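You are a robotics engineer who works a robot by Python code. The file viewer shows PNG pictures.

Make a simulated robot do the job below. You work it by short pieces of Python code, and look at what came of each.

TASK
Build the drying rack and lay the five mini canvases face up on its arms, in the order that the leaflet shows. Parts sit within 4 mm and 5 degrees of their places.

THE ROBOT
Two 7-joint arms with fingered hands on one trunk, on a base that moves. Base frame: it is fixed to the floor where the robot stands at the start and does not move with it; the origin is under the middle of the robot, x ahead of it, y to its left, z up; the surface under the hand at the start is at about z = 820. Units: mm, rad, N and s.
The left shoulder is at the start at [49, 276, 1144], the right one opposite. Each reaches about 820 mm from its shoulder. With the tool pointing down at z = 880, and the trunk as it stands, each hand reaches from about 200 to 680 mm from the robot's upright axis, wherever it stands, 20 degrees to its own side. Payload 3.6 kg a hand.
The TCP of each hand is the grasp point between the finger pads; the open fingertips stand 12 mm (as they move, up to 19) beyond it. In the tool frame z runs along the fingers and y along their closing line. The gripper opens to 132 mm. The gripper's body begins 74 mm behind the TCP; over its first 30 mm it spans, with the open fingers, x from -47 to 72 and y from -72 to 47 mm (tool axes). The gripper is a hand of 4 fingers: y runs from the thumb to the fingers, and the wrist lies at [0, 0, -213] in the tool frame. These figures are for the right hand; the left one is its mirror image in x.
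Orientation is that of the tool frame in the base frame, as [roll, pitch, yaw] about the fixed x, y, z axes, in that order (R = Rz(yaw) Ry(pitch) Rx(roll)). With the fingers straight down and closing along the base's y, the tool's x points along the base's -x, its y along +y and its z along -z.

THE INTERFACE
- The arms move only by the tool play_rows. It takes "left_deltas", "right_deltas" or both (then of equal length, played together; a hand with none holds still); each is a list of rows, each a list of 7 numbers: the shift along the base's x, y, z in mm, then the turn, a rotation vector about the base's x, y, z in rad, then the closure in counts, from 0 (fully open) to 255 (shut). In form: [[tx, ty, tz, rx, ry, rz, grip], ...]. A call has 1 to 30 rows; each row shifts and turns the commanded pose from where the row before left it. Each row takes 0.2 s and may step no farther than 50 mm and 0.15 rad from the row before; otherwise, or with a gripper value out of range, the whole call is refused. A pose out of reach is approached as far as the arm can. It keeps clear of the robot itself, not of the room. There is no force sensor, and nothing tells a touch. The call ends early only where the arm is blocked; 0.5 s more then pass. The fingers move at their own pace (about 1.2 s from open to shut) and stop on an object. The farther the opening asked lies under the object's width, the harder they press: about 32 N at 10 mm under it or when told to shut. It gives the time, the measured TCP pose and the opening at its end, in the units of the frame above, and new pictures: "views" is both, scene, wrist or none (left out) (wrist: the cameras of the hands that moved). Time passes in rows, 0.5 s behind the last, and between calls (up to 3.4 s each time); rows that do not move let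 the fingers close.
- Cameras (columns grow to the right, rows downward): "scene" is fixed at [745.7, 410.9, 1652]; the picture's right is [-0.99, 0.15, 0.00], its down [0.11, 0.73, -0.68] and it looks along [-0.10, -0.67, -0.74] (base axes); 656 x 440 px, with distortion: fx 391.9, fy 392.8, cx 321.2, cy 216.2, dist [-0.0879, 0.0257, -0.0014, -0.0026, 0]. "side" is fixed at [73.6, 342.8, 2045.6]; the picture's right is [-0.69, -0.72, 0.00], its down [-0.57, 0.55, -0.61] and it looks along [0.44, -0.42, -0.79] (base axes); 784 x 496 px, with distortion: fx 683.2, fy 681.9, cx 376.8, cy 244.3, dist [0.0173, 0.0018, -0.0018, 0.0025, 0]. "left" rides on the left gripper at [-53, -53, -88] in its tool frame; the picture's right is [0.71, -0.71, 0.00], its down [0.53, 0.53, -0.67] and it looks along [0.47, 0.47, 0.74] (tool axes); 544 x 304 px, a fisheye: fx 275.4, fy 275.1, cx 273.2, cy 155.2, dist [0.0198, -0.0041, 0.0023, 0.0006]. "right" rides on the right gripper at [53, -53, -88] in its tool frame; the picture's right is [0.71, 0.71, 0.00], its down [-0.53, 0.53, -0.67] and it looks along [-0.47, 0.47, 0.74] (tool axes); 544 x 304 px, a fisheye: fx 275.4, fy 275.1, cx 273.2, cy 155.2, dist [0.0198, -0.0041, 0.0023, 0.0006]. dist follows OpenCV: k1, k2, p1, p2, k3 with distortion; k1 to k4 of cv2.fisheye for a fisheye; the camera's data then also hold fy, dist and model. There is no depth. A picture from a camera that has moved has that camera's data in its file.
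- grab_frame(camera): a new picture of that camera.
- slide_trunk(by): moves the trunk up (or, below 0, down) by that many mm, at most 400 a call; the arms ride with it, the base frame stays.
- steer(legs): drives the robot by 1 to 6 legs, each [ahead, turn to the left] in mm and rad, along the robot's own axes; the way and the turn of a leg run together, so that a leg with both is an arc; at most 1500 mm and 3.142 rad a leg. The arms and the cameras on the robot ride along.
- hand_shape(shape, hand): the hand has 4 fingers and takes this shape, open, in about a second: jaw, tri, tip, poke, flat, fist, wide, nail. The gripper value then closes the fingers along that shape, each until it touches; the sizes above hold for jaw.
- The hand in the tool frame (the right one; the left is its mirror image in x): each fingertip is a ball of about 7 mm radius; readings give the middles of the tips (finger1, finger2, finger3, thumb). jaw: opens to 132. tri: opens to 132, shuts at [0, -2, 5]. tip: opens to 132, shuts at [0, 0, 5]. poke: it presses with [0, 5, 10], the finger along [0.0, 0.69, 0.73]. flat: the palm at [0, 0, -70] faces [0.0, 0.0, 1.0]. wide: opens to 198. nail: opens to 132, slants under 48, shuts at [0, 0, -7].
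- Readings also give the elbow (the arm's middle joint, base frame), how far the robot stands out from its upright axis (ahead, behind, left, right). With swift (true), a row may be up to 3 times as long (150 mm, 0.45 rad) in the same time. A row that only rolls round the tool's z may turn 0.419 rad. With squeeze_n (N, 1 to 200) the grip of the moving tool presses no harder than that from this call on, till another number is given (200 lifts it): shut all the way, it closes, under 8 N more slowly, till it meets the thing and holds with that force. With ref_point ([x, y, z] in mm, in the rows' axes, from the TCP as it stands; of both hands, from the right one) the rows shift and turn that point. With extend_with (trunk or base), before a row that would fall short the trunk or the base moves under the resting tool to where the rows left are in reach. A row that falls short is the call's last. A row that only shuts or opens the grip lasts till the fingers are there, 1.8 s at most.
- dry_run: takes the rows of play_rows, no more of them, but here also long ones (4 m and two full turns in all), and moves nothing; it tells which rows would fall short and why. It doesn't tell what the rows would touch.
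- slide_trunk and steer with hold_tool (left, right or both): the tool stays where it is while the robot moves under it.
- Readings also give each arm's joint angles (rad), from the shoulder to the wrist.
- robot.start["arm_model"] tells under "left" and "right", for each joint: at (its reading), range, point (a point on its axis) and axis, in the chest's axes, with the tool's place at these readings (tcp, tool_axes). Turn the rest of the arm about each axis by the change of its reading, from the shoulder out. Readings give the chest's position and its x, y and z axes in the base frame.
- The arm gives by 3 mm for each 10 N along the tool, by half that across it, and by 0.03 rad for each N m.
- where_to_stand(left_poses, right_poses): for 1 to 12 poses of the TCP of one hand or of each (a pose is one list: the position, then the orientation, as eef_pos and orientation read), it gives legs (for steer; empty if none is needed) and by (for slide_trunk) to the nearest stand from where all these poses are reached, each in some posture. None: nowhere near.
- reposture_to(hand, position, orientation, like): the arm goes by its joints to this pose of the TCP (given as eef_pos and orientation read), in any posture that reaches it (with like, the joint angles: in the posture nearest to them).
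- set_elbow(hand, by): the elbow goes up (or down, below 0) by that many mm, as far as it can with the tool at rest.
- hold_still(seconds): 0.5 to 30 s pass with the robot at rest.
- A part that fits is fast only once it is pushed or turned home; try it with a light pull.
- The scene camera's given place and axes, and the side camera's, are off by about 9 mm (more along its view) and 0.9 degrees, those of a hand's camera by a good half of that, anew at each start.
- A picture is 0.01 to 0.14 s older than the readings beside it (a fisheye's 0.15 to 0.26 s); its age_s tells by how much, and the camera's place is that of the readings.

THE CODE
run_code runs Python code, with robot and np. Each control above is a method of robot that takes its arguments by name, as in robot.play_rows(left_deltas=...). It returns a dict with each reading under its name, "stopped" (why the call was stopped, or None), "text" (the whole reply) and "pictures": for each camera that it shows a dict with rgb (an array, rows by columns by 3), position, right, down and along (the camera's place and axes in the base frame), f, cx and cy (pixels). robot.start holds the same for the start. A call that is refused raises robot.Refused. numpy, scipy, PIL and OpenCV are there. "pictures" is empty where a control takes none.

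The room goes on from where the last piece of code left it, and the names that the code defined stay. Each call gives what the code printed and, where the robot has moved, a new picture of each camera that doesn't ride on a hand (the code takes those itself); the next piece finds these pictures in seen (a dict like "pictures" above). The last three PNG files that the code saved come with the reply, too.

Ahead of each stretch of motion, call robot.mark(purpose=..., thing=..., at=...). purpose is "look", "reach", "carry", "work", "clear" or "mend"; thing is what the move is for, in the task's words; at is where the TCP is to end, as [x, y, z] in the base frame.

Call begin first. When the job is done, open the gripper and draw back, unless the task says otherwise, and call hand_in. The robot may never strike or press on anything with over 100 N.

Request:
begin()

```text
The code runs in /workdir/runs/start0.
clock: 0.0
left_eef_pos: [488.8, 69.6, 1040.7]
left_orientation: [-3.141, 0.0, 3.141]
left_gripper_width: 132.0
left_shape: jaw
left_fingertips: [[-73.8, 0.5, 5.2], [0.0, 73.4, 5.3], [72.8, 0.0, 4.9], [-0.5, -72.9, 4.7]]
left_joint angles: [1.656, 0.56, -1.073, 1.389, -1.492, 1.805, -0.384]
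left_elbow: [352.6, 316.1, 1189.1]
right_eef_pos: [456.3, -356.9, 1115.8]
right_orientation: [3.14, -0.002, 3.141]
right_gripper_width: 131.7
right_shape: jaw
right_fingertips: [[72.4, -0.1, 5.0], [0.1, 72.1, 4.6], [-72.0, 0.1, 5.3], [0.9, -73.2, 5.5]]
right_joint angles: [1.51, 1.297, -0.908, 1.618, -1.337, 1.967, 2.304]
right_elbow: [241.0, -512.8, 1211.7]
trunk travel left (down, up): [-400.0, 276.0]
robot x, y, heading: [-2.2, -1.9, -0.002]
stands out: [570.0, 256.0, 386.0, 582.0]
chest position: [9.2, 0.1, 1123.2]
chest axes: [[0.9992, 0.0, -0.039], [0.0, 1.0, 0.0], [0.039, 0.0, 0.9992]]
at 0 s; pictures: scene, side
```

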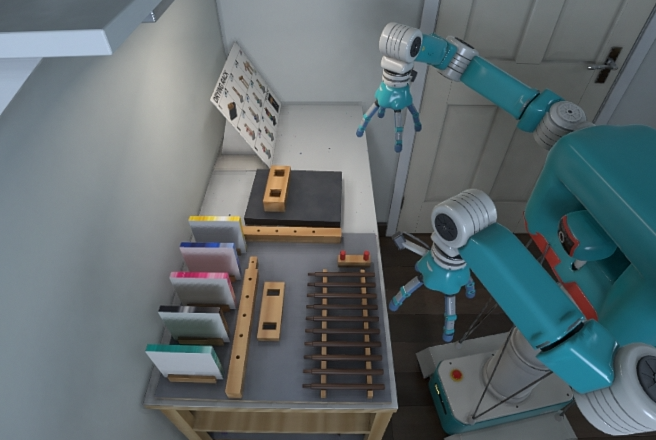

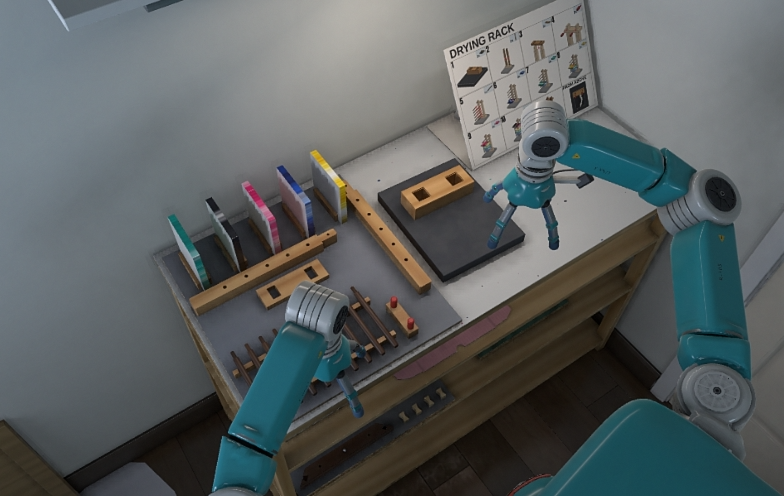

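```python
import numpy as np, cv2, pickle, os
from PIL import Image
print(robot.start.keys())
print(robot.start['pictures'].keys())
print(robot.start['arm_model'])
P={}
for c in ['scene','side','left','right']:
    r=robot.grab_frame(camera=c)
    print(r.keys()); 
    p=r['pictures'][c]; P[c]=p
    print(c,{k:v for k,v in p.items() if k!='rgb'})
def save(name,img,s=1,crop=None):
    if crop is not None:
        x0,y0,x1,y1=crop; img=img[y0:y1,x0:x1]
    if s!=1: img=cv2.resize(img,None,fx=s,fy=s,interpolation=cv2.INTER_CUBIC)
    Image.fromarray(np.asarray(img).astype(np.uint8)).save(name)
save('l.png',P['left']['rgb'],2); save('r.png',P['right']['rgb'],2); save('leaf.png',P['side']['rgb'],6,(430,0,610,180))
print(os.getcwd())
```

```text
dict_keys(['stopped', 'text', 'clock', 'left_eef_pos', 'left_orientation', 'left_gripper_width', 'left_shape', 'left_fingertips', 'left_joint angles', 'left_elbow', 'right_eef_pos', 'right_orientation', 'right_gripper_width', 'right_shape', 'right_fingertips', 'right_joint angles', 'right_elbow', 'trunk travel left (down, up)', 'robot x, y, heading', 'stands out', 'chest position', 'chest axes', 'pictures', 'arm_model'])
dict_keys(['scene', 'right', 'left', 'side'])
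{'left': {'at': [1.65579, 0.56077, -1.0732, 1.38911, -1.49156, 1.80519, -0.38467], 'range': [[-1.15192, 2.96706], [-0.40143, 2.56563], [-2.56563, 2.56563], [0.03491, 2.51327], [-2.86234, 2.86234], [-2.00713, 2.00713], [-3.00197, 3.00197]], 'point': [[18.8, 214.6, 1.5], [38.8, 276.2, 22.3], [128.9, 297.0, 36.9], [344.5, 317.6, 77.3], [404.0, 245.9, 103.3], [473.7, 69.4, 151.6], [475.8, 69.4, 96.6]], 'axis': [[0.0003, -0.9553, -0.2955], [-0.0859, -0.2944, 0.9518], [-0.9626, -0.222, -0.1556], [0.1982, -0.1849, -0.9626], [-0.3559, 0.9015, -0.2465], [0.9261, 0.3755, 0.0363], [-0.0392, 0.0, 0.9992]], 'slides': [False, False, False, False, False, False, False], 'tcp': [482.0, 69.4, -61.1], 'tool_axes': [[-0.9992, -0.0004, -0.0392], [-0.0004, 1.0, 0.0], [0.0392, 0.0, -0.9992]]}, 'right': {'at': [1.51041, 1.29591, -0.90792, 1.61827, -1.33622, 1.96646, 2.30349], 'range': [[-1.15192, 2.96706], [-0.40143, 2.56563], [-2.56563, 2.56563], [0.03491, 2.51327], [-2.86234, 2.86234], [-2.00713, 2.00713], [-3.00197, 3.00197]], 'point': [[18.8, -214.5, 1.5], [38.9, -277.0, 19.5], [89.6, -352.9, 39.9], [228.5, -513.3, 99.6], [307.0, -479.3, 144.5], [438.4, -358.4, 225.2], [440.5, -358.4, 170.2]], 'axis': [[-0.0003, -0.9553, 0.2956], [-0.0595, -0.295, -0.9536], [0.5425, -0.8115, 0.2172], [-0.4687, -0.0778, 0.8799], [0.6706, 0.617, 0.4118], [-0.6682, 0.7436, -0.026], [0.039, 0.0, -0.9992]], 'slides': [False, False, False, False, False, False, False], 'tcp': [446.6, -358.4, 12.4], 'tool_axes': [[-0.9992, 0.0003, -0.039], [0.0003, 1.0, 0.0], [0.039, 0.0, -0.9992]]}}
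dict_keys(['stopped', 'text', 'taken', 'pictures'])
scene {'position': array([ 745.7,  410.9, 1652. ]), 'right': array([-0.9882,  0.153 ,  0.    ]), 'down': array([ 0.1125,  0.7265, -0.6779]), 'along': array([-0.1037, -0.6699, -0.7352]), 'f': 391.9, 'cx': 321.2, 'cy': 216.2, 'fy': 392.8, 'dist': array([-0.0879,  0.0257, -0.0014, -0.0026,  0.    ]), 'model': 'radial', 'age_s': 0.085}
dict_keys(['stopped', 'text', 'taken', 'pictures'])
side {'position': array([  73.6,  342.8, 2045.6]), 'right': array([-0.6907, -0.7231,  0.    ]), 'down': array([-0.5738,  0.5482, -0.6085]), 'along': array([ 0.44  , -0.4203, -0.7936]), 'f': 683.2, 'cx': 376.8, 'cy': 244.3, 'fy': 681.9, 'dist': array([ 0.0173,  0.0018, -0.0018,  0.0025,  0.    ]), 'model': 'radial', 'age_s': 0.098}
dict_keys(['stopped', 'text', 'taken', 'pictures'])
left {'position': array([ 543.1,   16.8, 1129.1]), 'right': array([-0.7078, -0.7064, -0.0012]), 'down': array([-0.5252,  0.5251,  0.6696]), 'along': array([-0.4724,  0.4745, -0.7427]), 'f': 275.4, 'cx': 273.2, 'cy': 155.2, 'fy': 275.1, 'dist': array([ 0.0198, -0.0041,  0.0023,  0.0006]), 'model': 'fisheye', 'age_s': 0.208}
dict_keys(['stopped', 'text', 'taken', 'pictures'])
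right {'position': array([ 403.8, -411.4, 1204. ]), 'right': array([-0.706 ,  0.7082,  0.0009]), 'down': array([0.5278, 0.5254, 0.6674]), 'along': array([ 0.472 ,  0.4717, -0.7448]), 'f': 275.4, 'cx': 273.2, 'cy': 155.2, 'fy': 275.1, 'dist': array([ 0.0198, -0.0041,  0.0023,  0.0006]), 'model': 'fisheye', 'age_s': 0.238}
/workdir/runs/start0
at 0 s; pictures: l.png, r.png, leaf.png
```

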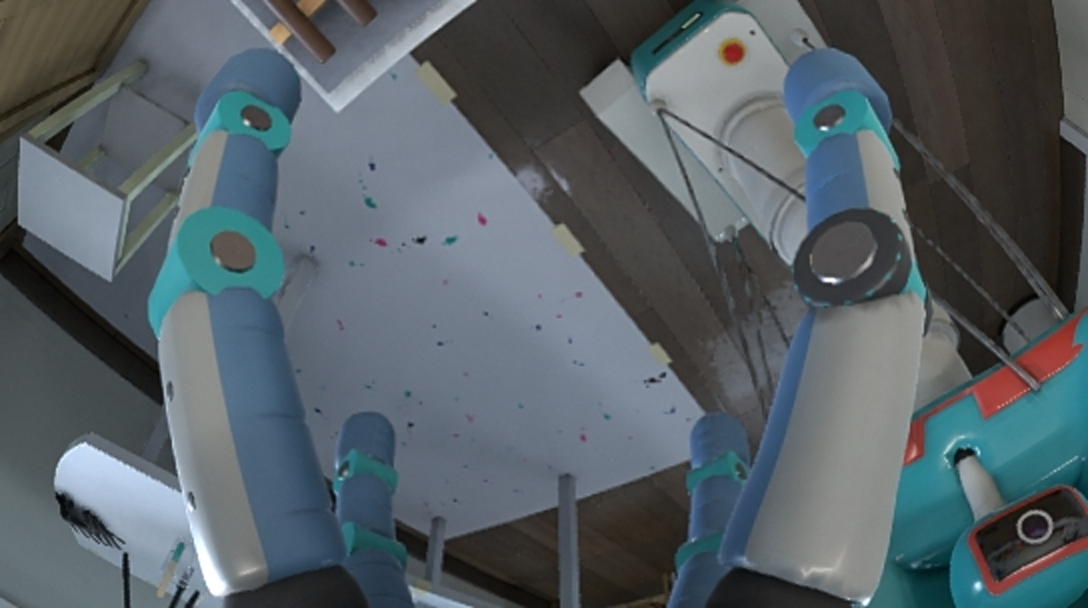

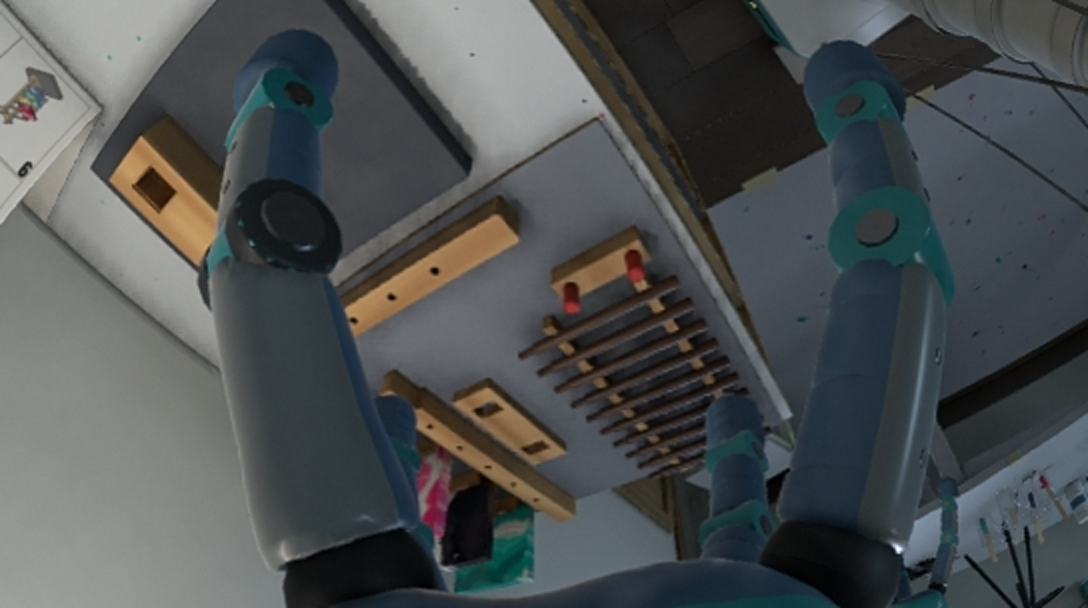

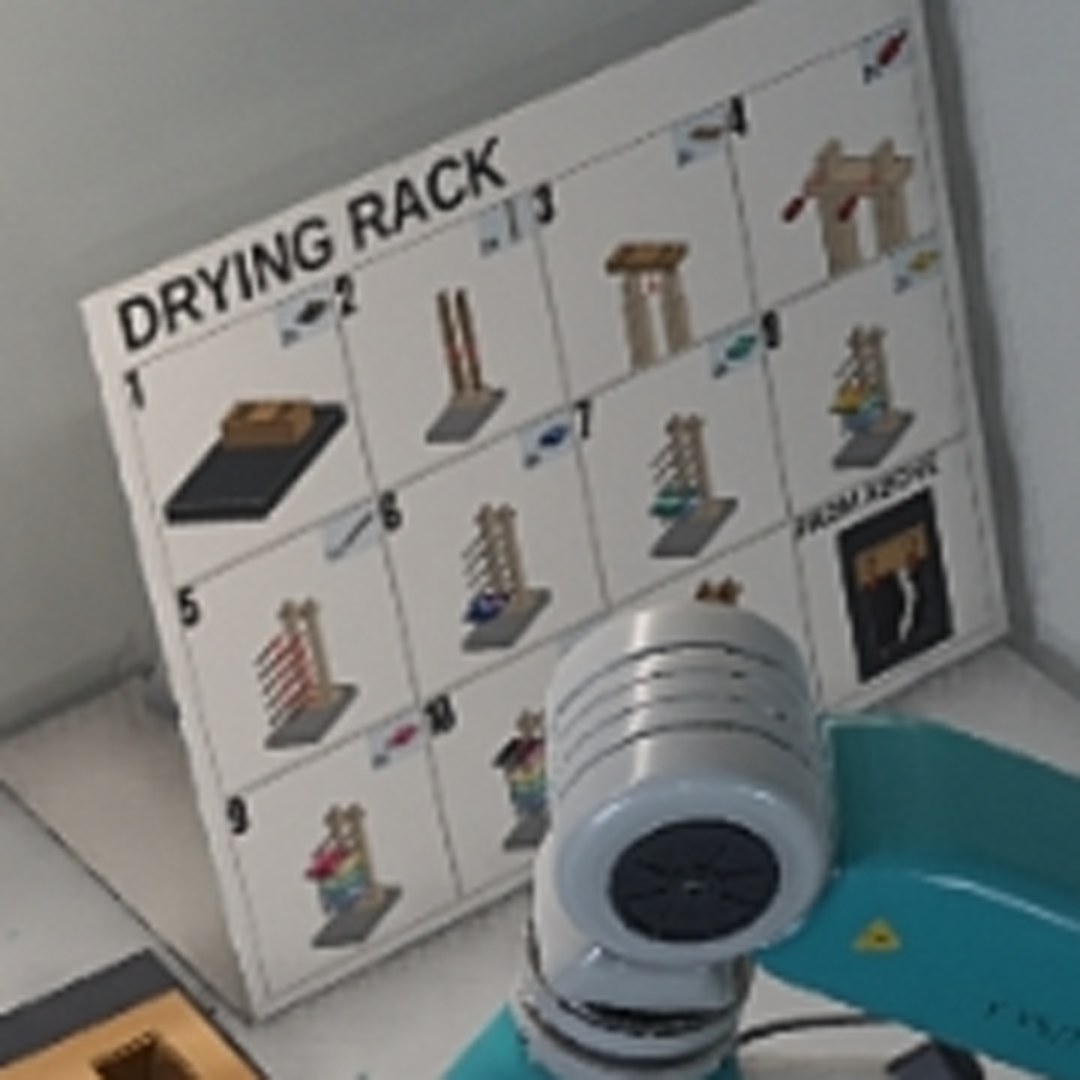

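```python
def avg(c,n=8):
    ims=[]
    for i in range(n):
        p=robot.grab_frame(camera=c)['pictures'][c]; ims.append(p['rgb'].astype(np.float32))
    p=dict(p); p['rgb']=np.clip(np.mean(ims,0),0,255).astype(np.uint8); return p
for c in ['scene','side','left','right']:
    P[c]=avg(c)
P0=dict(P)
save('a.png',P['scene']['rgb'],4,(130,150,410,420)); save('b.png',P['side']['rgb'],4,(150,130,460,400)); save('c.png',P['side']['rgb'],6,(340,130,540,310))
```

```text
at 0 s; pictures: a.png, b.png, c.png
```

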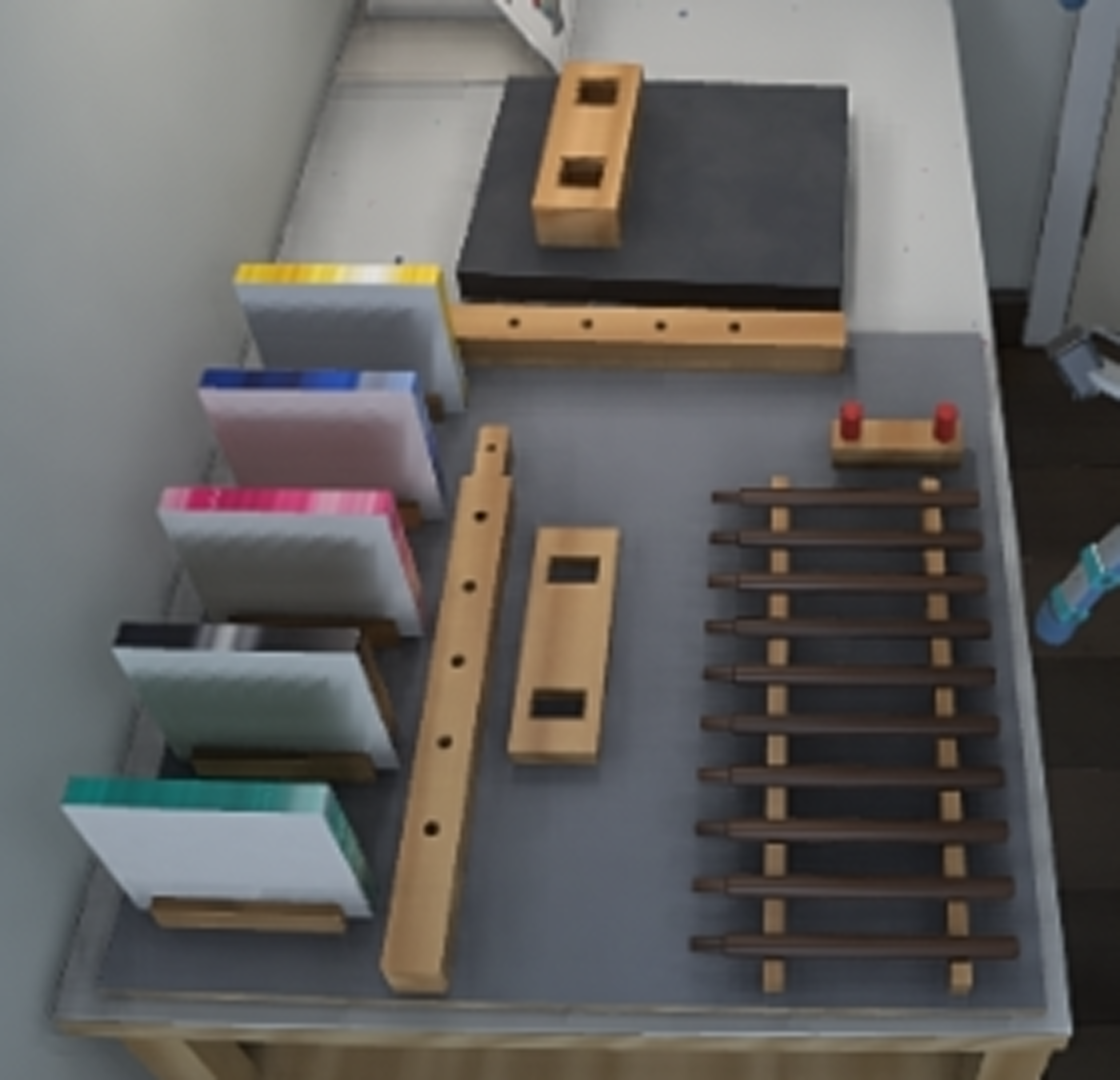

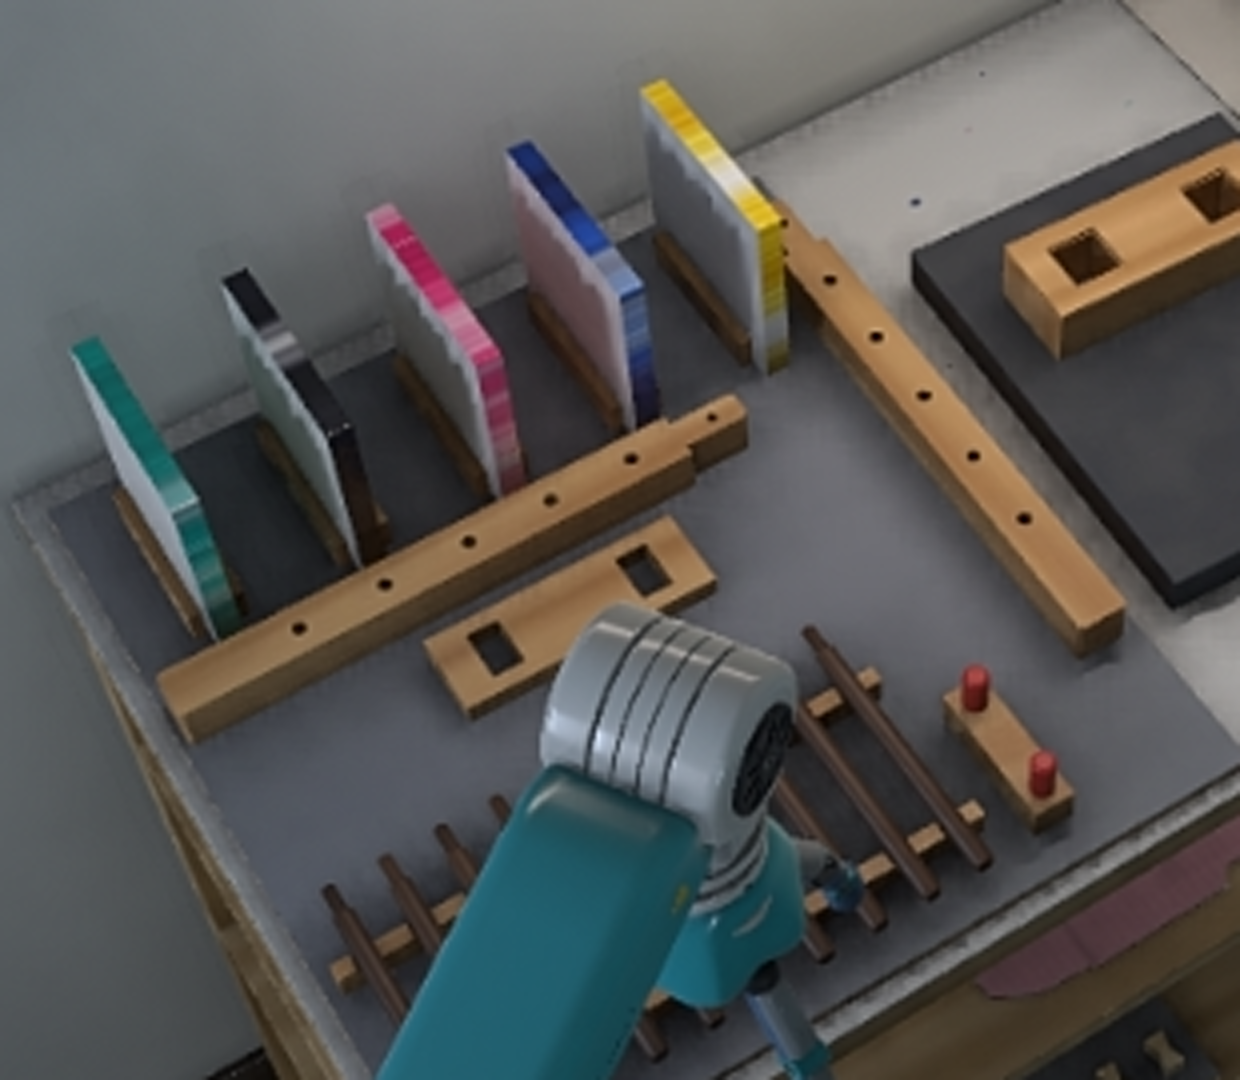

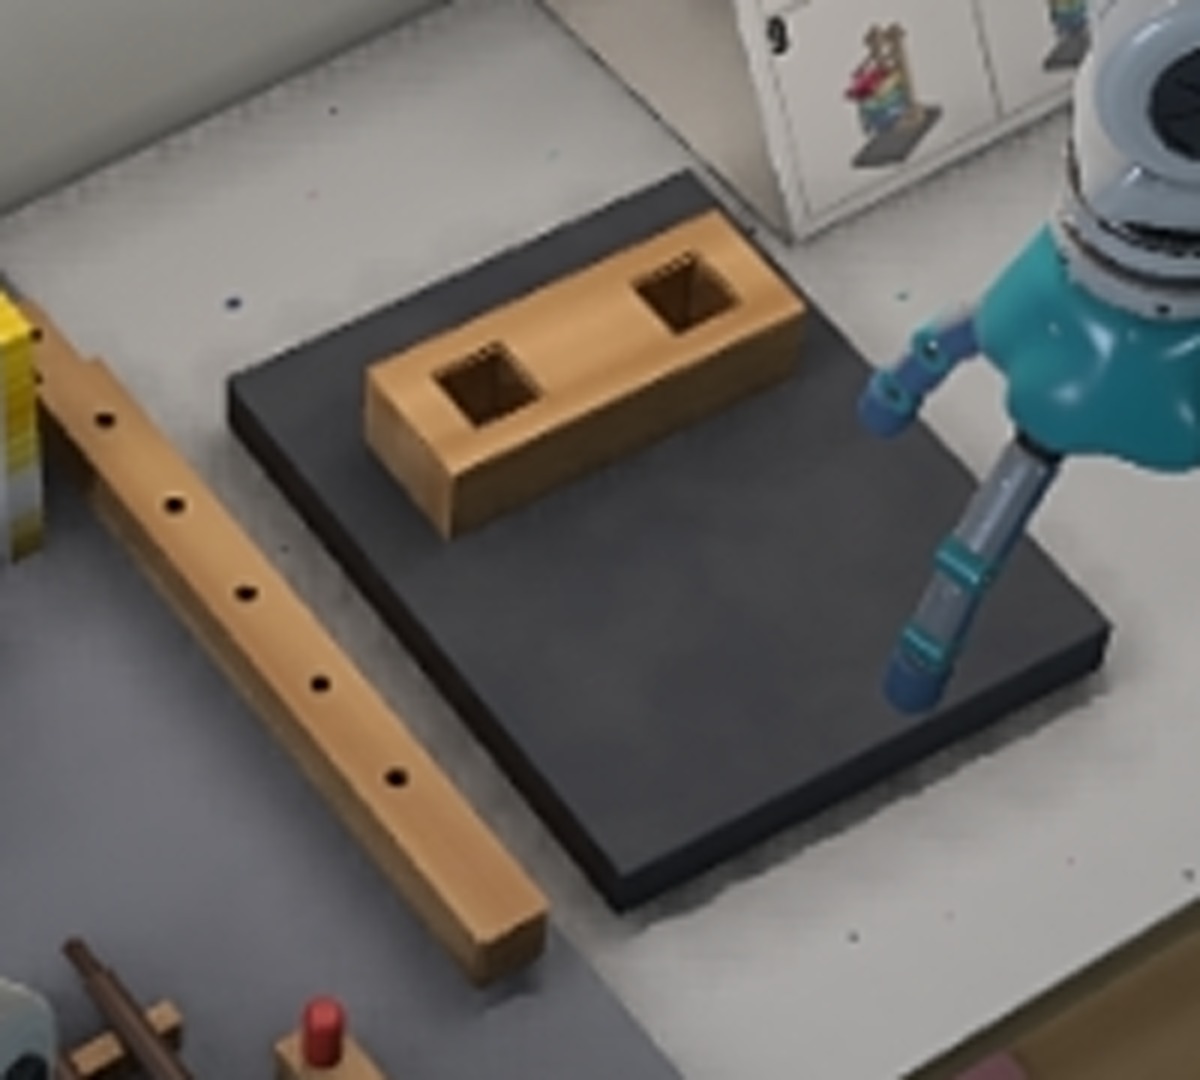

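```python
from scipy.spatial.transform import Rotation as Rot
from scipy.optimize import least_squares
np.set_printoptions(precision=1,suppress=True,linewidth=160)
def camR(p):
    M=np.array([p['right'],p['down'],p['along']],float)
    U,S,Vt=np.linalg.svd(M); return U@Vt   # rows: cam axes
def proj(p,X):
    X=np.atleast_2d(np.asarray(X,float)); c=(X-p['position'])@camR(p).T
    d=p['dist']
    if p['model']=='fisheye':
        r=np.hypot(c[:,0],c[:,1]); th=np.arctan2(r,c[:,2])
        td=th*(1+d[0]*th**2+d[1]*th**4+d[2]*th**6+d[3]*th**8)
        s=td/np.maximum(r,1e-9); x=c[:,0]*s; y=c[:,1]*s
    else:
        a=c[:,0]/c[:,2]; b=c[:,1]/c[:,2]; r2=a*a+b*b
        k=1+d[0]*r2+d[1]*r2**2+d[4]*r2**3
        x=a*k+2*d[2]*a*b+d[3]*(r2+2*a*a); y=b*k+d[2]*(r2+2*b*b)+2*d[3]*a*b
    return np.stack([x*p['f']+p['cx'],y*p['fy']+p['cy']],1)
def ray(p,uv):
    uv=np.atleast_2d(np.asarray(uv,float))
    K=np.array([[p['f'],0,p['cx']],[0,p['fy'],p['cy']],[0,0,1]])
    if p['model']=='fisheye':
        x=(uv[:,0]-p['cx'])/p['f']; y=(uv[:,1]-p['cy'])/p['fy']; td=np.hypot(x,y); th=td.copy(); d=p['dist']
        for i in range(20):
            th=td/(1+d[0]*th**2+d[1]*th**4+d[2]*th**6+d[3]*th**8)
        s=np.sin(th)/np.maximum(td,1e-9); c=np.stack([x*s,y*s,np.cos(th)],1)
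    else:
        n=cv2.undistortPointsIter(uv.reshape(-1,1,2),K,np.array(p['dist'],float),None,None,(3,50,1e-10)).reshape(-1,2)
        c=np.c_[n,np.ones(len(n))]; c/=np.linalg.norm(c,axis=1)[:,None]
    return c@camR(p)
def onplane(p,uv,z,ax=2):
    d=ray(p,uv); t=(z-p['position'][ax])/d[:,ax]; return p['position']+d*t[:,None]
def tri(obs):
    A=np.zeros((3,3)); b=np.zeros(3)
    for p,uv in obs:
        d=ray(p,uv)[0]; M=np.eye(3)-np.outer(d,d); A+=M; b+=M@p['position']
    X=np.linalg.solve(A,b)
    return X,[np.round(proj(p,X)[0]-uv,1).tolist() for p,uv in obs]
def un(u,v,s,x0,y0): return np.array([(u+.5)/s-.5+x0,(v+.5)/s-.5+y0])
A=lambda u,v:un(u,v,4,130,150); B=lambda u,v:un(u,v,4,150,130); C=lambda u,v:un(u,v,6,340,130)
pairs={
'base_nl':(A(842,285),C(622,880)),'base_nr':(A(848,87),C(1111,626)),'base_fl':(A(458,271),C(227,381)),'base_fr':(A(509,76),C(689,168)),
'blk_nl':(A(621,208),C(455,476)),'blk_nr':(A(643,65),C(806,308)),'blk_fl':(A(532,205),C(366,371)),'blk_fr':(A(564,63),C(716,208)),
'sockL':(A(582,171),C(487,384)),'sockR':(A(597,91),C(686,293)),
'pA_h1':(A(734,327),C(396,777)),'pA_h2':(A(660,326),C(320,684)),'pA_h3':(A(587,324),C(246,593)),'pA_h4':(A(514,323),C(175,505)),
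'pB_h1':(A(431,829),B(299,628)),'pB_h2':(A(444,742),B(385,584)),'pB_h3':(A(457,661),B(469,541)),'pB_h4':(A(469,586),B(550,499)),'pB_h5':(A(480,516),B(631,459)),'pB_h6':(A(491,448),B(712,417)),
'bar_h1':(A(558,703),B(496,648)),'bar_h2':(A(573,570),B(644,570)),
'pin1':(A(851,409),B(976,674)),'pin2':(A(947,410),B(1044,760)),
'arm1tip':(A(712,497),B(808,630)),'arm1end':(A(978,498),B(985,862)),'arm10tip':(A(691,944),B(328,889)),
'yel_n':(A(440,274),B(771,222)),'yel_f':(A(236,273),B(652,85)),
'blu_n':(A(416,381),B(633,290)),'blu_f':(A(202,379),B(519,146)),
'pnk_n':(A(392,501),B(488,359)),'pnk_f':(A(162,499),B(378,210)),
'blk_n':(A(358,640),B(341,431)),'blk_f':(A(116,634),B(234,274)),
'grn_n':(A(325,798),B(185,509)),'grn_f':(A(66,791),B(84,343)),
}
for k,(a,b) in pairs.items():
    X,e=tri([(P['scene'],a),(P['side'],b)]); print(k,X,e)
```

```text
base_nl [ 581.1 -336.1  821. ] [[-2.1, -3.9], [-1.6, 5.7]]
base_nr [ 534.7 -559.3  813.2] [[-2.2, -3.9], [-1.4, 6.3]]
base_fl [ 857.2 -403.9  811.4] [[-2.6, -4.5], [-1.2, 6.2]]
base_fr [ 812.1 -628.9  804.8] [[-2.6, -4.3], [-0.9, 6.6]]
blk_nl [ 733.3 -404.   858. ] [[-2.6, -4.6], [-1.3, 6.6]]
blk_nr [ 701.7 -569.1  851.1] [[-2.5, -4.3], [-1.1, 6.7]]
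blk_fl [ 797.  -420.9  853.4] [[-2.6, -4.4], [-1.1, 6.3]]
blk_fr [ 764.4 -586.9  847. ] [[-2.6, -4.4], [-1.0, 6.7]]
sockL [ 758.3 -447.8  856.3] [[-2.5, -4.3], [-1.1, 6.3]]
sockR [ 740.3 -542.2  851. ] [[-2.5, -4.1], [-1.0, 6.3]]
pA_h1 [ 664.8 -303.7  829.3] [[-2.5, -4.6], [-1.8, 6.4]]
pA_h2 [ 715.7 -315.1  826.5] [[-2.5, -4.6], [-1.7, 6.4]]
pA_h3 [ 766.3 -325.8  825.5] [[-2.6, -4.7], [-1.6, 6.4]]
pA_h4 [ 817.5 -337.3  823.1] [[-2.7, -4.8], [-1.5, 6.5]]
pB_h1 [876.7  30.9 837.2] [[-2.6, -6.6], [-3.2, 6.5]]
pB_h2 [869.2 -20.5 834.5] [[-2.7, -6.2], [-2.8, 6.5]]
pB_h3 [861.1 -71.6 832.8] [[-2.7, -5.8], [-2.5, 6.5]]
pB_h4 [ 853.  -122.   831.9] [[-2.7, -5.6], [-2.3, 6.5]]
pB_h5 [ 845.1 -174.   828.7] [[-2.7, -5.3], [-2.0, 6.4]]
pB_h6 [ 836.6 -226.9  827.7] [[-2.7, -5.1], [-1.8, 6.4]]
bar_h1 [804.7 -42.7 820. ] [[-2.6, -5.9], [-2.8, 6.4]]
bar_h2 [ 790.2 -134.4  816.1] [[-2.7, -5.6], [-2.4, 6.6]]
pin1 [ 601.5 -203.2  851.7] [[-2.4, -4.7], [-2.2, 6.3]]
pin2 [ 540.5 -190.9  853.8] [[-2.4, -4.6], [-2.3, 6.3]]
arm1tip [ 697.4 -171.7  820.3] [[-2.5, -5.1], [-2.3, 6.4]]
arm1end [ 530.  -138.7  827.5] [[-2.4, -4.8], [-2.6, 6.3]]
arm10tip [743.9 112.  833.3] [[-2.5, -6.9], [-4.0, 6.4]]
yel_n [ 854.4 -294.9  925. ] [[-3.0, -5.0], [-1.2, 6.6]]
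yel_f [ 987.4 -322.9  916.3] [[-3.0, -4.5], [-0.7, 6.0]]
blu_n [ 869.2 -207.9  926. ] [[-2.9, -5.1], [-1.4, 6.4]]
blu_f [1001.1 -235.3  918.1] [[-3.1, -4.9], [-0.9, 6.2]]
pnk_n [ 881.7 -118.7  931.9] [[-3.0, -5.5], [-1.7, 6.3]]
pnk_f [1015.2 -146.5  921. ] [[-3.1, -5.2], [-1.2, 6.1]]
blk_n [899.2 -34.9 929. ] [[-2.9, -5.8], [-2.2, 6.2]]
blk_f [1030.2  -60.1  923. ] [[-3.1, -5.7], [-1.6, 6.2]]
grn_n [912.7  52.6 931.4] [[-2.6, -6.1], [-2.6, 5.9]]
grn_f [1044.1   27.3  924.8] [[-3.0, -6.5], [-2.2, 6.3]]
at 0 s; pictures: none, as the robot has not moved
```

```python
def RofO(o): return Rot.from_euler('xyz',o).as_matrix()
S=robot.start
for h in ['left','right']:
    print(h,S['pictures'][h]['position'],P[h]['position'],S[h+'_eef_pos'])
def tipsW(S,h): return np.array(S[h+'_eef_pos'])+np.array(S[h+'_fingertips'])@RofO(S[h+'_orientation']).T
def view(p,crop,s,pts=None,col=(255,0,0),gain=1.0,grid=0,gamma=1.0):
    x0,y0,x1,y1=crop
    H,W=p['rgb'].shape[:2]
    pad=200
    im=cv2.copyMakeBorder(p['rgb'],pad,pad,pad,pad,cv2.BORDER_CONSTANT)[y0+pad:y1+pad,x0+pad:x1+pad]
    im=cv2.resize(im,None,fx=s,fy=s,interpolation=cv2.INTER_CUBIC)
    im=np.clip(255*(im.astype(np.float32)*gain/255)**gamma,0,255).astype(np.uint8).copy()
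    if pts is not None:
        for u,v in np.atleast_2d(pts):
            cv2.drawMarker(im,(int(round((u-x0+.5)*s-.5)),int(round((v-y0+.5)*s-.5))),col,cv2.MARKER_CROSS,9,1)
    return im
T=np.r_[tipsW(S,'left'),tipsW(S,'right')]
print(T)
a=view(P['scene'],(345,70,445,170),6,proj(P['scene'],T),gamma=.7); b=view(P['scene'],(380,250,480,350),6,proj(P['scene'],T),gamma=.7)
c=view(P['side'],(470,165,570,265),6,proj(P['side'],T),gamma=.7); d=view(P['side'],(300,325,400,425),6,proj(P['side'],T),gamma=.7)
save('a.png',np.r_[np.c_[a.transpose(2,0,1),b.transpose(2,0,1)].transpose(1,2,0),np.c_[c.transpose(2,0,1),d.transpose(2,0,1)].transpose(1,2,0)])
save('b.png',view(P['right'],(0,0,544,304),3,proj(P['right'],T[4:]),gamma=.7))
save('c.png',view(P['left'],(0,0,544,304),3,proj(P['left'],T[:4]),gamma=.8))
print(proj(P['scene'],T),proj(P['side'],T),proj(P['right'],T[4:]),proj(P['left'],T[:4]))
```

```text
left [ 543.1   16.8 1129.1] [ 543.1   16.8 1129.1] [488.8, 69.6, 1040.7]
right [ 403.8 -411.4 1204. ] [ 403.8 -411.4 1204. ] [456.3, -356.9, 1115.8]
[[ 562.6   70.1 1035.5]
 [ 488.8  143.  1035.4]
 [ 416.    69.6 1035.8]
 [ 489.3   -3.3 1036. ]
 [ 383.9 -356.9 1110.9]
 [ 456.2 -284.8 1111.3]
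 [ 528.3 -356.8 1110.4]
 [ 455.3 -430.1 1110.2]]
[[392.6 299.4]
 [445.2 329.8]
 [468.2 287.6]
 [418.7 261.3]
 [419.  121.3]
 [399.3 141.3]
 [361.7 126.3]
 [383.1 107.7]] [[292.  355.4]
 [285.9 414.5]
 [352.  415.7]
 [354.6 356.6]
 [547.3 248.4]
 [487.3 247.1]
 [483.  202.6]
 [540.6 203.5]] [[416.9  34.9]
 [363.1 210.5]
 [188.8 209.7]
 [136.2  30.8]] [[132.6  32.2]
 [187.2 209.5]
 [362.9 209.6]
 [417.2  32.9]]
at 0 s; pictures: a.png, b.png, c.png
```

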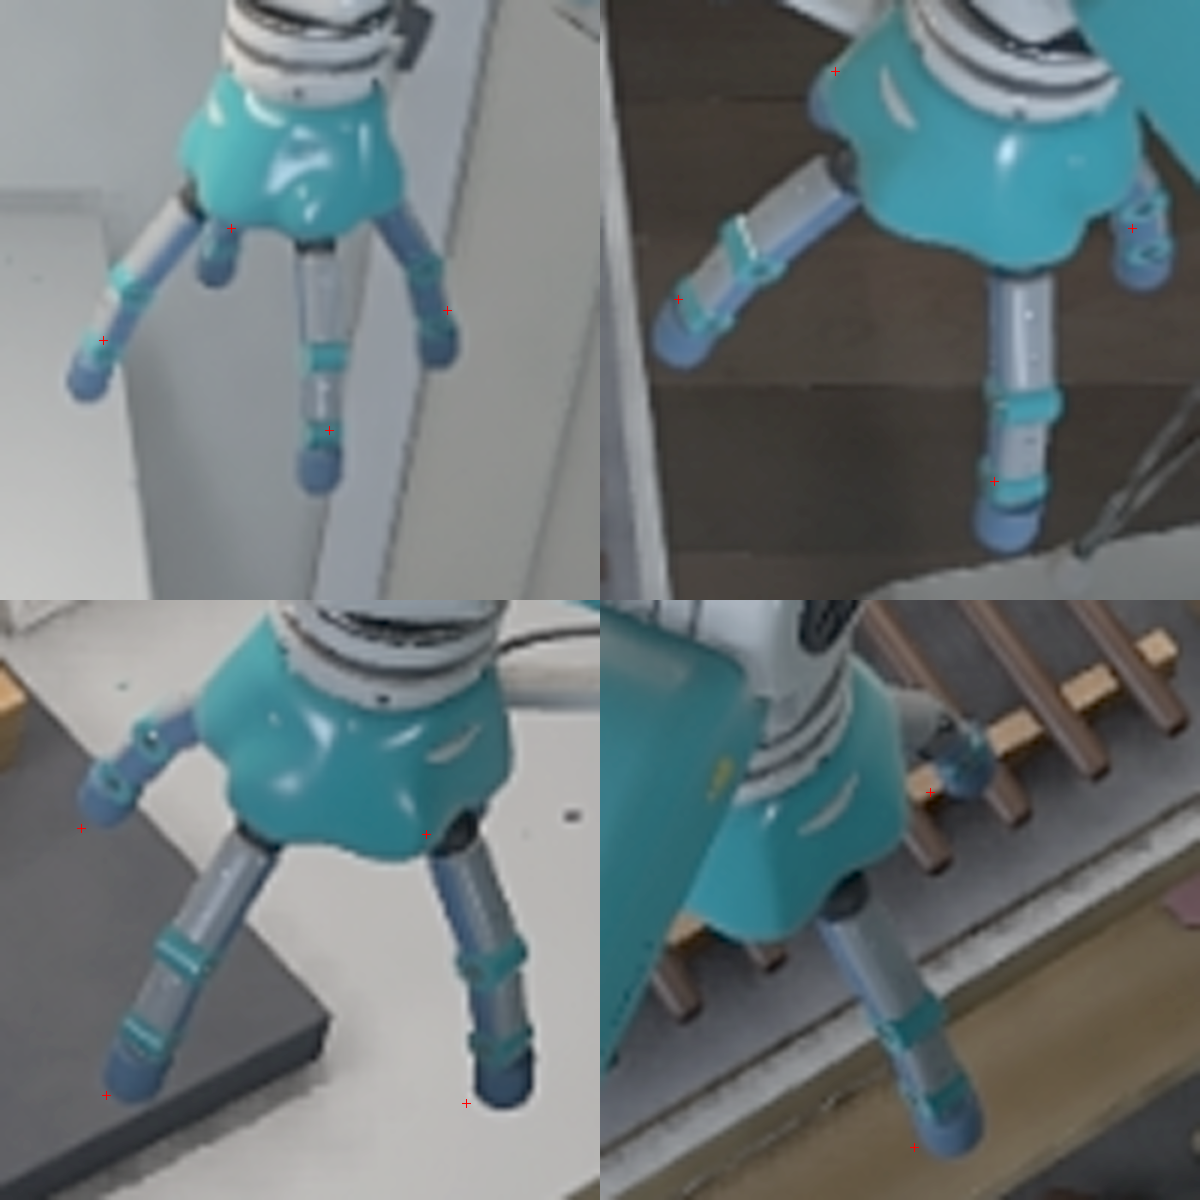

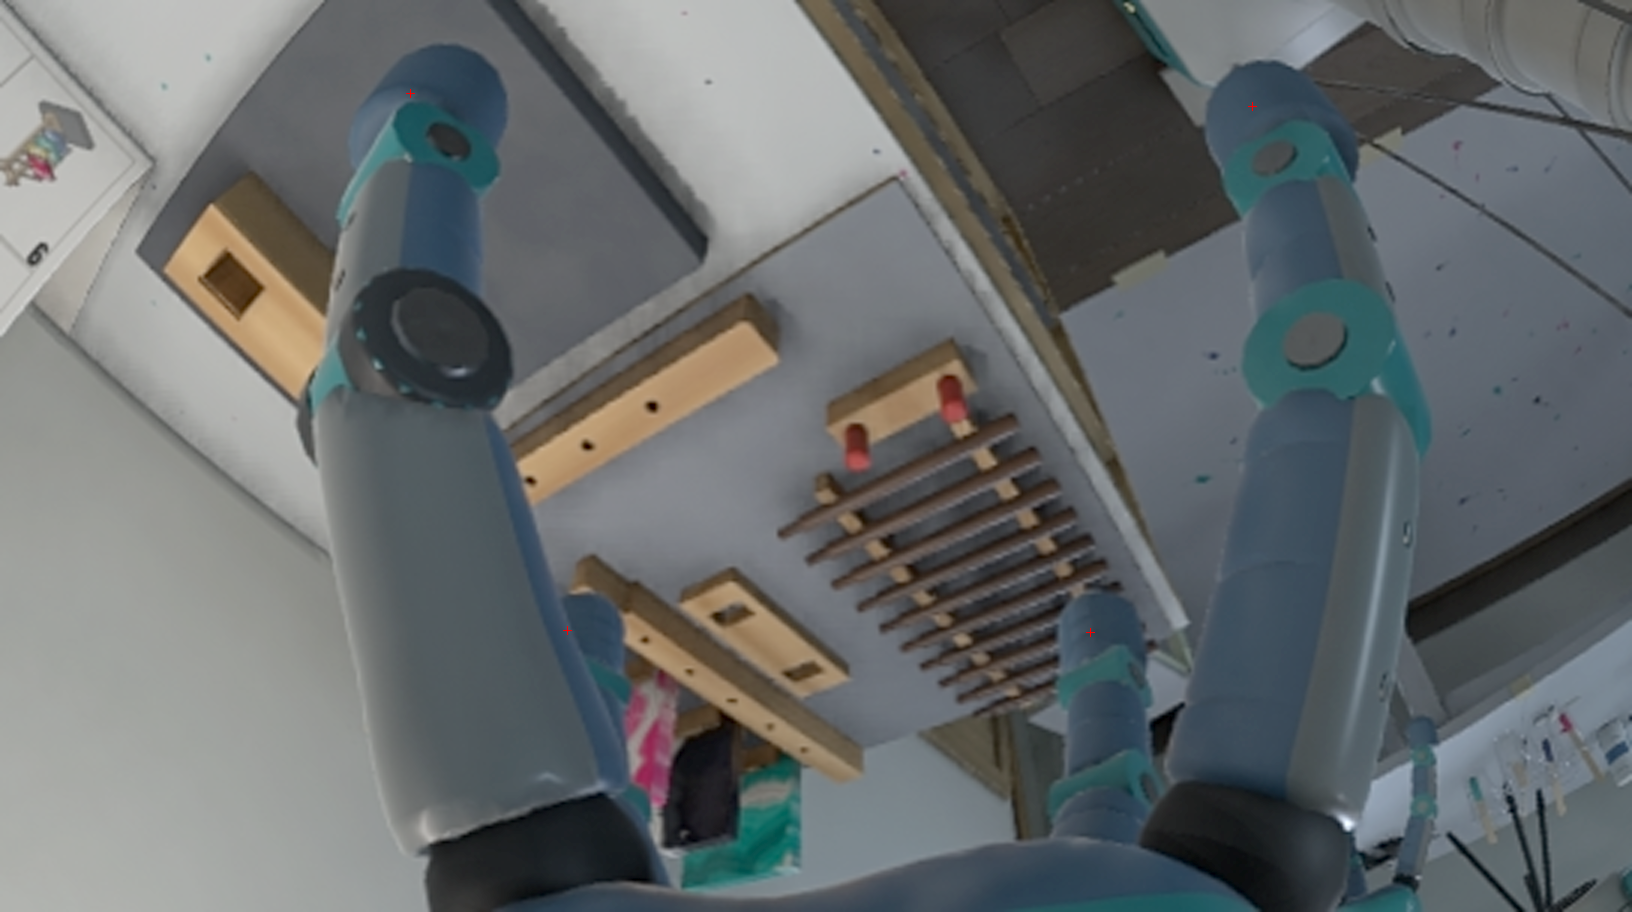

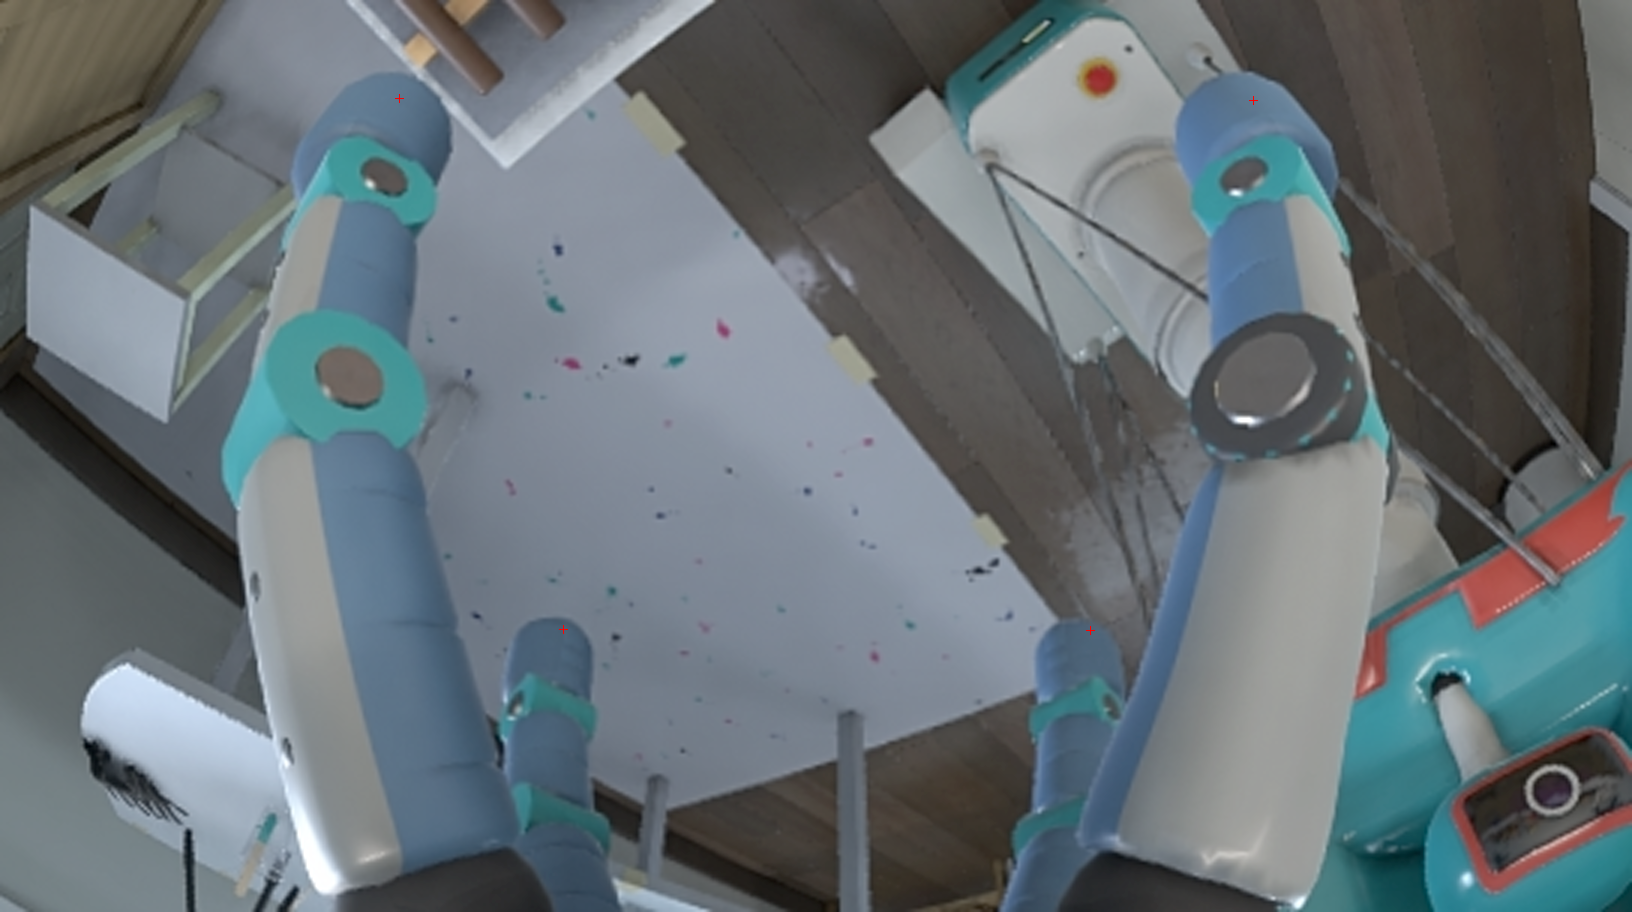

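```python
from scipy.sparse import lil_matrix
CAMS=['scene','side','right','left']
corr={c:np.zeros(6) for c in CAMS}   # t (cam axes, mm), rotvec (cam axes)
def fix(p,c,extra=None,cr=None):
    k=(corr if cr is None else cr)[c]
    if extra is not None: k=k+extra
    R=camR(p); q=dict(p); q['position']=p['position']+k[:3]@R
    R2=Rot.from_rotvec(k[3:]).as_matrix().T@R
    q['right'],q['down'],q['along']=R2; return q
FR={'scene':('scene',P['scene']),'side':('side',P['side']),'r0':('right',P['right']),'l0':('left',P['left'])}
OBS=[]  # (frame, point, uv, sigma)
KNOWN={} # point: (X, sigma)
for k,(a,b) in pairs.items():
    sg=0.3 if ('_h' in k or 'sock' in k) else 0.6
    OBS.append(('scene',k,a,sg)); OBS.append(('side',k,b,sg))
nom=np.array([[73,0,5],[0,73,5],[-73,0,5],[0,-73,5.]])
for h in ['left','right']:
    n=nom*([-1,1,1] if h=='left' else [1,1,1])
    Tw=np.array(S[h+'_eef_pos'])+n@RofO(S[h+'_orientation']).T
    for i in range(4): KNOWN[f'{h}0_t{i}']=(Tw[i],1.0)
for i,uv in {2:(88,382),1:(319,473),0:(438,348),3:(216,268)}.items(): OBS.append(('scene',f'right0_t{i}',un(*uv,6,345,70),.4))
for i,uv in {0:(82,342),1:(406,524),2:(542,265)}.items(): OBS.append(('scene',f'left0_t{i}',un(*uv,6,380,250),.4))
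for i,uv in {2:(102,203),1:(133,477),0:(504,482)}.items(): OBS.append(('side',f'right0_t{i}',un(*uv,6,470,165),.4))
for i,uv in {2:(349,528),3:(366,172)}.items(): OBS.append(('side',f'left0_t{i}',un(*uv,6,300,325),.4))
for k,uv in {'pA_h1':(652,406),'pA_h2':(587,445),'pA_h3':(530,481),'sockR':(232,284),'pin1':(857,461),'pin2':(953,411),'arm1tip':(780,535),'arm1end':(1015,420),'bar_h2':(732,614),'bar_h1':(801,671),'pB_h5':(645,639),'pB_h4':(690,671),'pB_h3':(731,700),'pB_h2':(769,726),'pB_h1':(804,750),'blk_nr':(215,203),'blk_fr':(164,269),'base_fr':(136,253),'base_nl':(706,241)}.items():
    OBS.append(('r0',k,un(*uv,3,0,0),0.3 if '_h' in k else .6))
for i,uv in {3:(445,106),0:(1266,120),1:(1101,632),2:(584,632)}.items(): OBS.append(('r0',f'right0_t{i}',un(*uv,3,0,0),1.5))
for i,uv in {0:(390,133),1:(551,659),2:(1077,659),3:(1237,133)}.items(): OBS.append(('l0',f'left0_t{i}',un(*uv,3,0,0),1.5))
SAMEZ=[['pA_h1','pA_h2','pA_h3','pA_h4','pB_h1','pB_h2','pB_h3','pB_h4','pB_h5','pB_h6'],['base_nl','base_nr','base_fl','base_fr'],['blk_nl','blk_nr','blk_fl','blk_fr','sockL','sockR'],['bar_h1','bar_h2'],['pin1','pin2']]
PT={}; FN={}
def BA(verbose=True,fs=(0.6,0.0015)):
    global corr
    pts=sorted({o[1] for o in OBS}); hf=[f for f in FR if FR[f][0] in('left','right')]
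    for k in pts:
        if k not in PT:
            PT[k]=KNOWN[k][0].copy() if k in KNOWN else tri([(fix(FR[o[0]][1],FR[o[0]][0]),o[2]) for o in OBS if o[1]==k])[0]
    pi={k:i for i,k in enumerate(pts)}
    x0=np.r_[np.concatenate([corr[c]*[1,1,1,1e3,1e3,1e3] for c in CAMS]),np.concatenate([FN.get(f,np.zeros(6))*[1,1,1,1e3,1e3,1e3] for f in hf]),np.concatenate([PT[k] for k in pts])]
    sc=np.array([1,1,1,1e-3,1e-3,1e-3])
    byf={f:[o for o in OBS if o[0]==f] for f in FR}
    def unpack(x):
        cr={c:x[6*i:6*i+6]*sc for i,c in enumerate(CAMS)}; fn={f:x[24+6*i:30+6*i]*sc for i,f in enumerate(hf)}
        return cr,fn,x[24+6*len(hf):].reshape(-1,3)
    def res(x,det=False):
        cr,fn,X=unpack(x); r=[]; D=[]
        for f,(c,p) in FR.items():
            o=byf[f]
            if not o: continue
            q=fix(p,c,fn.get(f),cr); e=proj(q,X[[pi[k[1]] for k in o]])-np.array([k[2] for k in o])
            r.append((e/np.array([k[3] for k in o])[:,None]).ravel())
            if det: D+=[(f,k[1],ee,k[3]) for k,ee in zip(o,e)]
        if det: return D
        for c in CAMS:
            r.append(cr[c]/([6,6,9,.012,.012,.012] if c in('scene','side') else [3.5,3.5,4.5,.007,.007,.007]))
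        for f in hf: r.append(fn[f]/np.repeat(fs,3))
        for k,(Xk,s) in KNOWN.items():
            if k in pi: r.append((X[pi[k]]-Xk)/s)
        for g in SAMEZ:
            z=X[[pi[k] for k in g if k in pi],2]; r.append((z-z.mean())/0.3)
        return np.concatenate(r)
    s=least_squares(res,x0,loss='soft_l1',f_scale=2.0,max_nfev=30)
    cr,fn,X=unpack(s.x); corr.update(cr); FN.update(fn)
    for k in pts: PT[k]=X[pi[k]]
    cov=np.linalg.inv(s.jac.T@s.jac); sd=np.sqrt(np.diag(cov))
    if verbose:
        for i,c in enumerate(CAMS): print(c,corr[c][:3],corr[c][3:]*1e3,'sd',sd[6*i:6*i+6])
        D=res(s.x,True); print('rms',np.sqrt(np.mean([d[2]@d[2] for d in D])))
        for d in D:
            if np.linalg.norm(d[2])>2.5*d[3]: print('  big',d)
    return sd
BA()
for k in PT: print(k,PT[k])
```

```text
scene [ -0.5 -14.3  -7. ] [ 1.4 -1.8 12.4] sd [3.2 2.9 2.6 3.2 3.7 2.9]
side [ -8.9 -11.   -0.1] [-14.8   0.2   3. ] sd [3.6 4.2 2.9 3.5 2.9 2.2]
right [-5.2 -0.8 -4.7] [ 9.7  0.8 10.3] sd [1.1 1.  1.4 3.  3.4 3.6]
left [ 1.8 -4.  -1.3] [2.9 0.6 0.4] sd [1.2 1.2 1.2 6.6 6.4 5.6]
rms 0.7676902543215057
  big ('scene', 'yel_f', array([-0.4,  1.7]), 0.6)
  big ('scene', 'right0_t3', array([ 1. , -0.4]), 0.4)
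  big ('side', 'base_nl', array([2.6, 1.3]), 0.6)
  big ('r0', 'base_nl', array([-1.9,  1.7]), 0.6)
arm10tip [746.1 112.7 836.1]
arm1end [ 530.1 -133.2  838.4]
arm1tip [ 695.7 -164.5  835. ]
bar_h1 [805.1 -40.6 828.4]
bar_h2 [ 788.1 -128.9  828.5]
base_fl [ 851.4 -392.   829. ]
base_fr [ 804.9 -607.8  829.1]
base_nl [ 575.9 -330.3  829. ]
base_nr [ 532.9 -545.2  829. ]
blk_f [1027.3  -57.3  934.7]
blk_fl [ 790.7 -406.   874.1]
blk_fr [ 756.  -564.5  874. ]
blk_n [897.4 -31.8 940.5]
blk_nl [ 729.7 -392.6  874.1]
blk_nr [ 695.9 -549.2  874.1]
blu_f [ 995.9 -228.8  931.8]
blu_n [ 865.3 -200.9  940.6]
grn_f [1043.5   28.1  933.7]
grn_n [912.8  53.8 939.8]
left0_t0 [ 562.8   69.9 1034.7]
left0_t1 [ 488.4  144.8 1035.9]
left0_t2 [ 415.1   70.7 1036.3]
left0_t3 [ 488.8   -3.5 1035.3]
pA_h1 [ 662.3 -292.6  844.9]
pA_h2 [ 712.1 -303.1  844.7]
pA_h3 [ 761.7 -313.5  844.7]
pA_h4 [ 811.2 -324.1  844.5]
pB_h1 [877.6  31.8 844.5]
pB_h2 [868.7 -18.2 844.4]
pB_h3 [859.5 -68.  844.5]
pB_h4 [ 850.6 -117.3  844.5]
pB_h5 [ 841.3 -166.9  844.5]
pB_h6 [ 832.5 -218.8  844. ]
pin1 [ 599.9 -195.   866.6]
pin2 [ 540.3 -183.8  866.7]
pnk_f [1010.8 -141.7  934. ]
pnk_n [ 878.6 -113.6  945.4]
right0_t0 [ 382.7 -357.8 1109.7]
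right0_t1 [ 457.1 -284.2 1109.5]
right0_t2 [ 531.1 -357.8 1108.4]
right0_t3 [ 456.4 -432.3 1108.6]
sockL [ 753.3 -434.2  874.1]
sockR [ 733.6 -522.4  874.1]
yel_f [ 981.8 -314.9  929.6]
yel_n [ 850.1 -286.4  939.9]
at 0 s; pictures: none, as the robot has not moved
```

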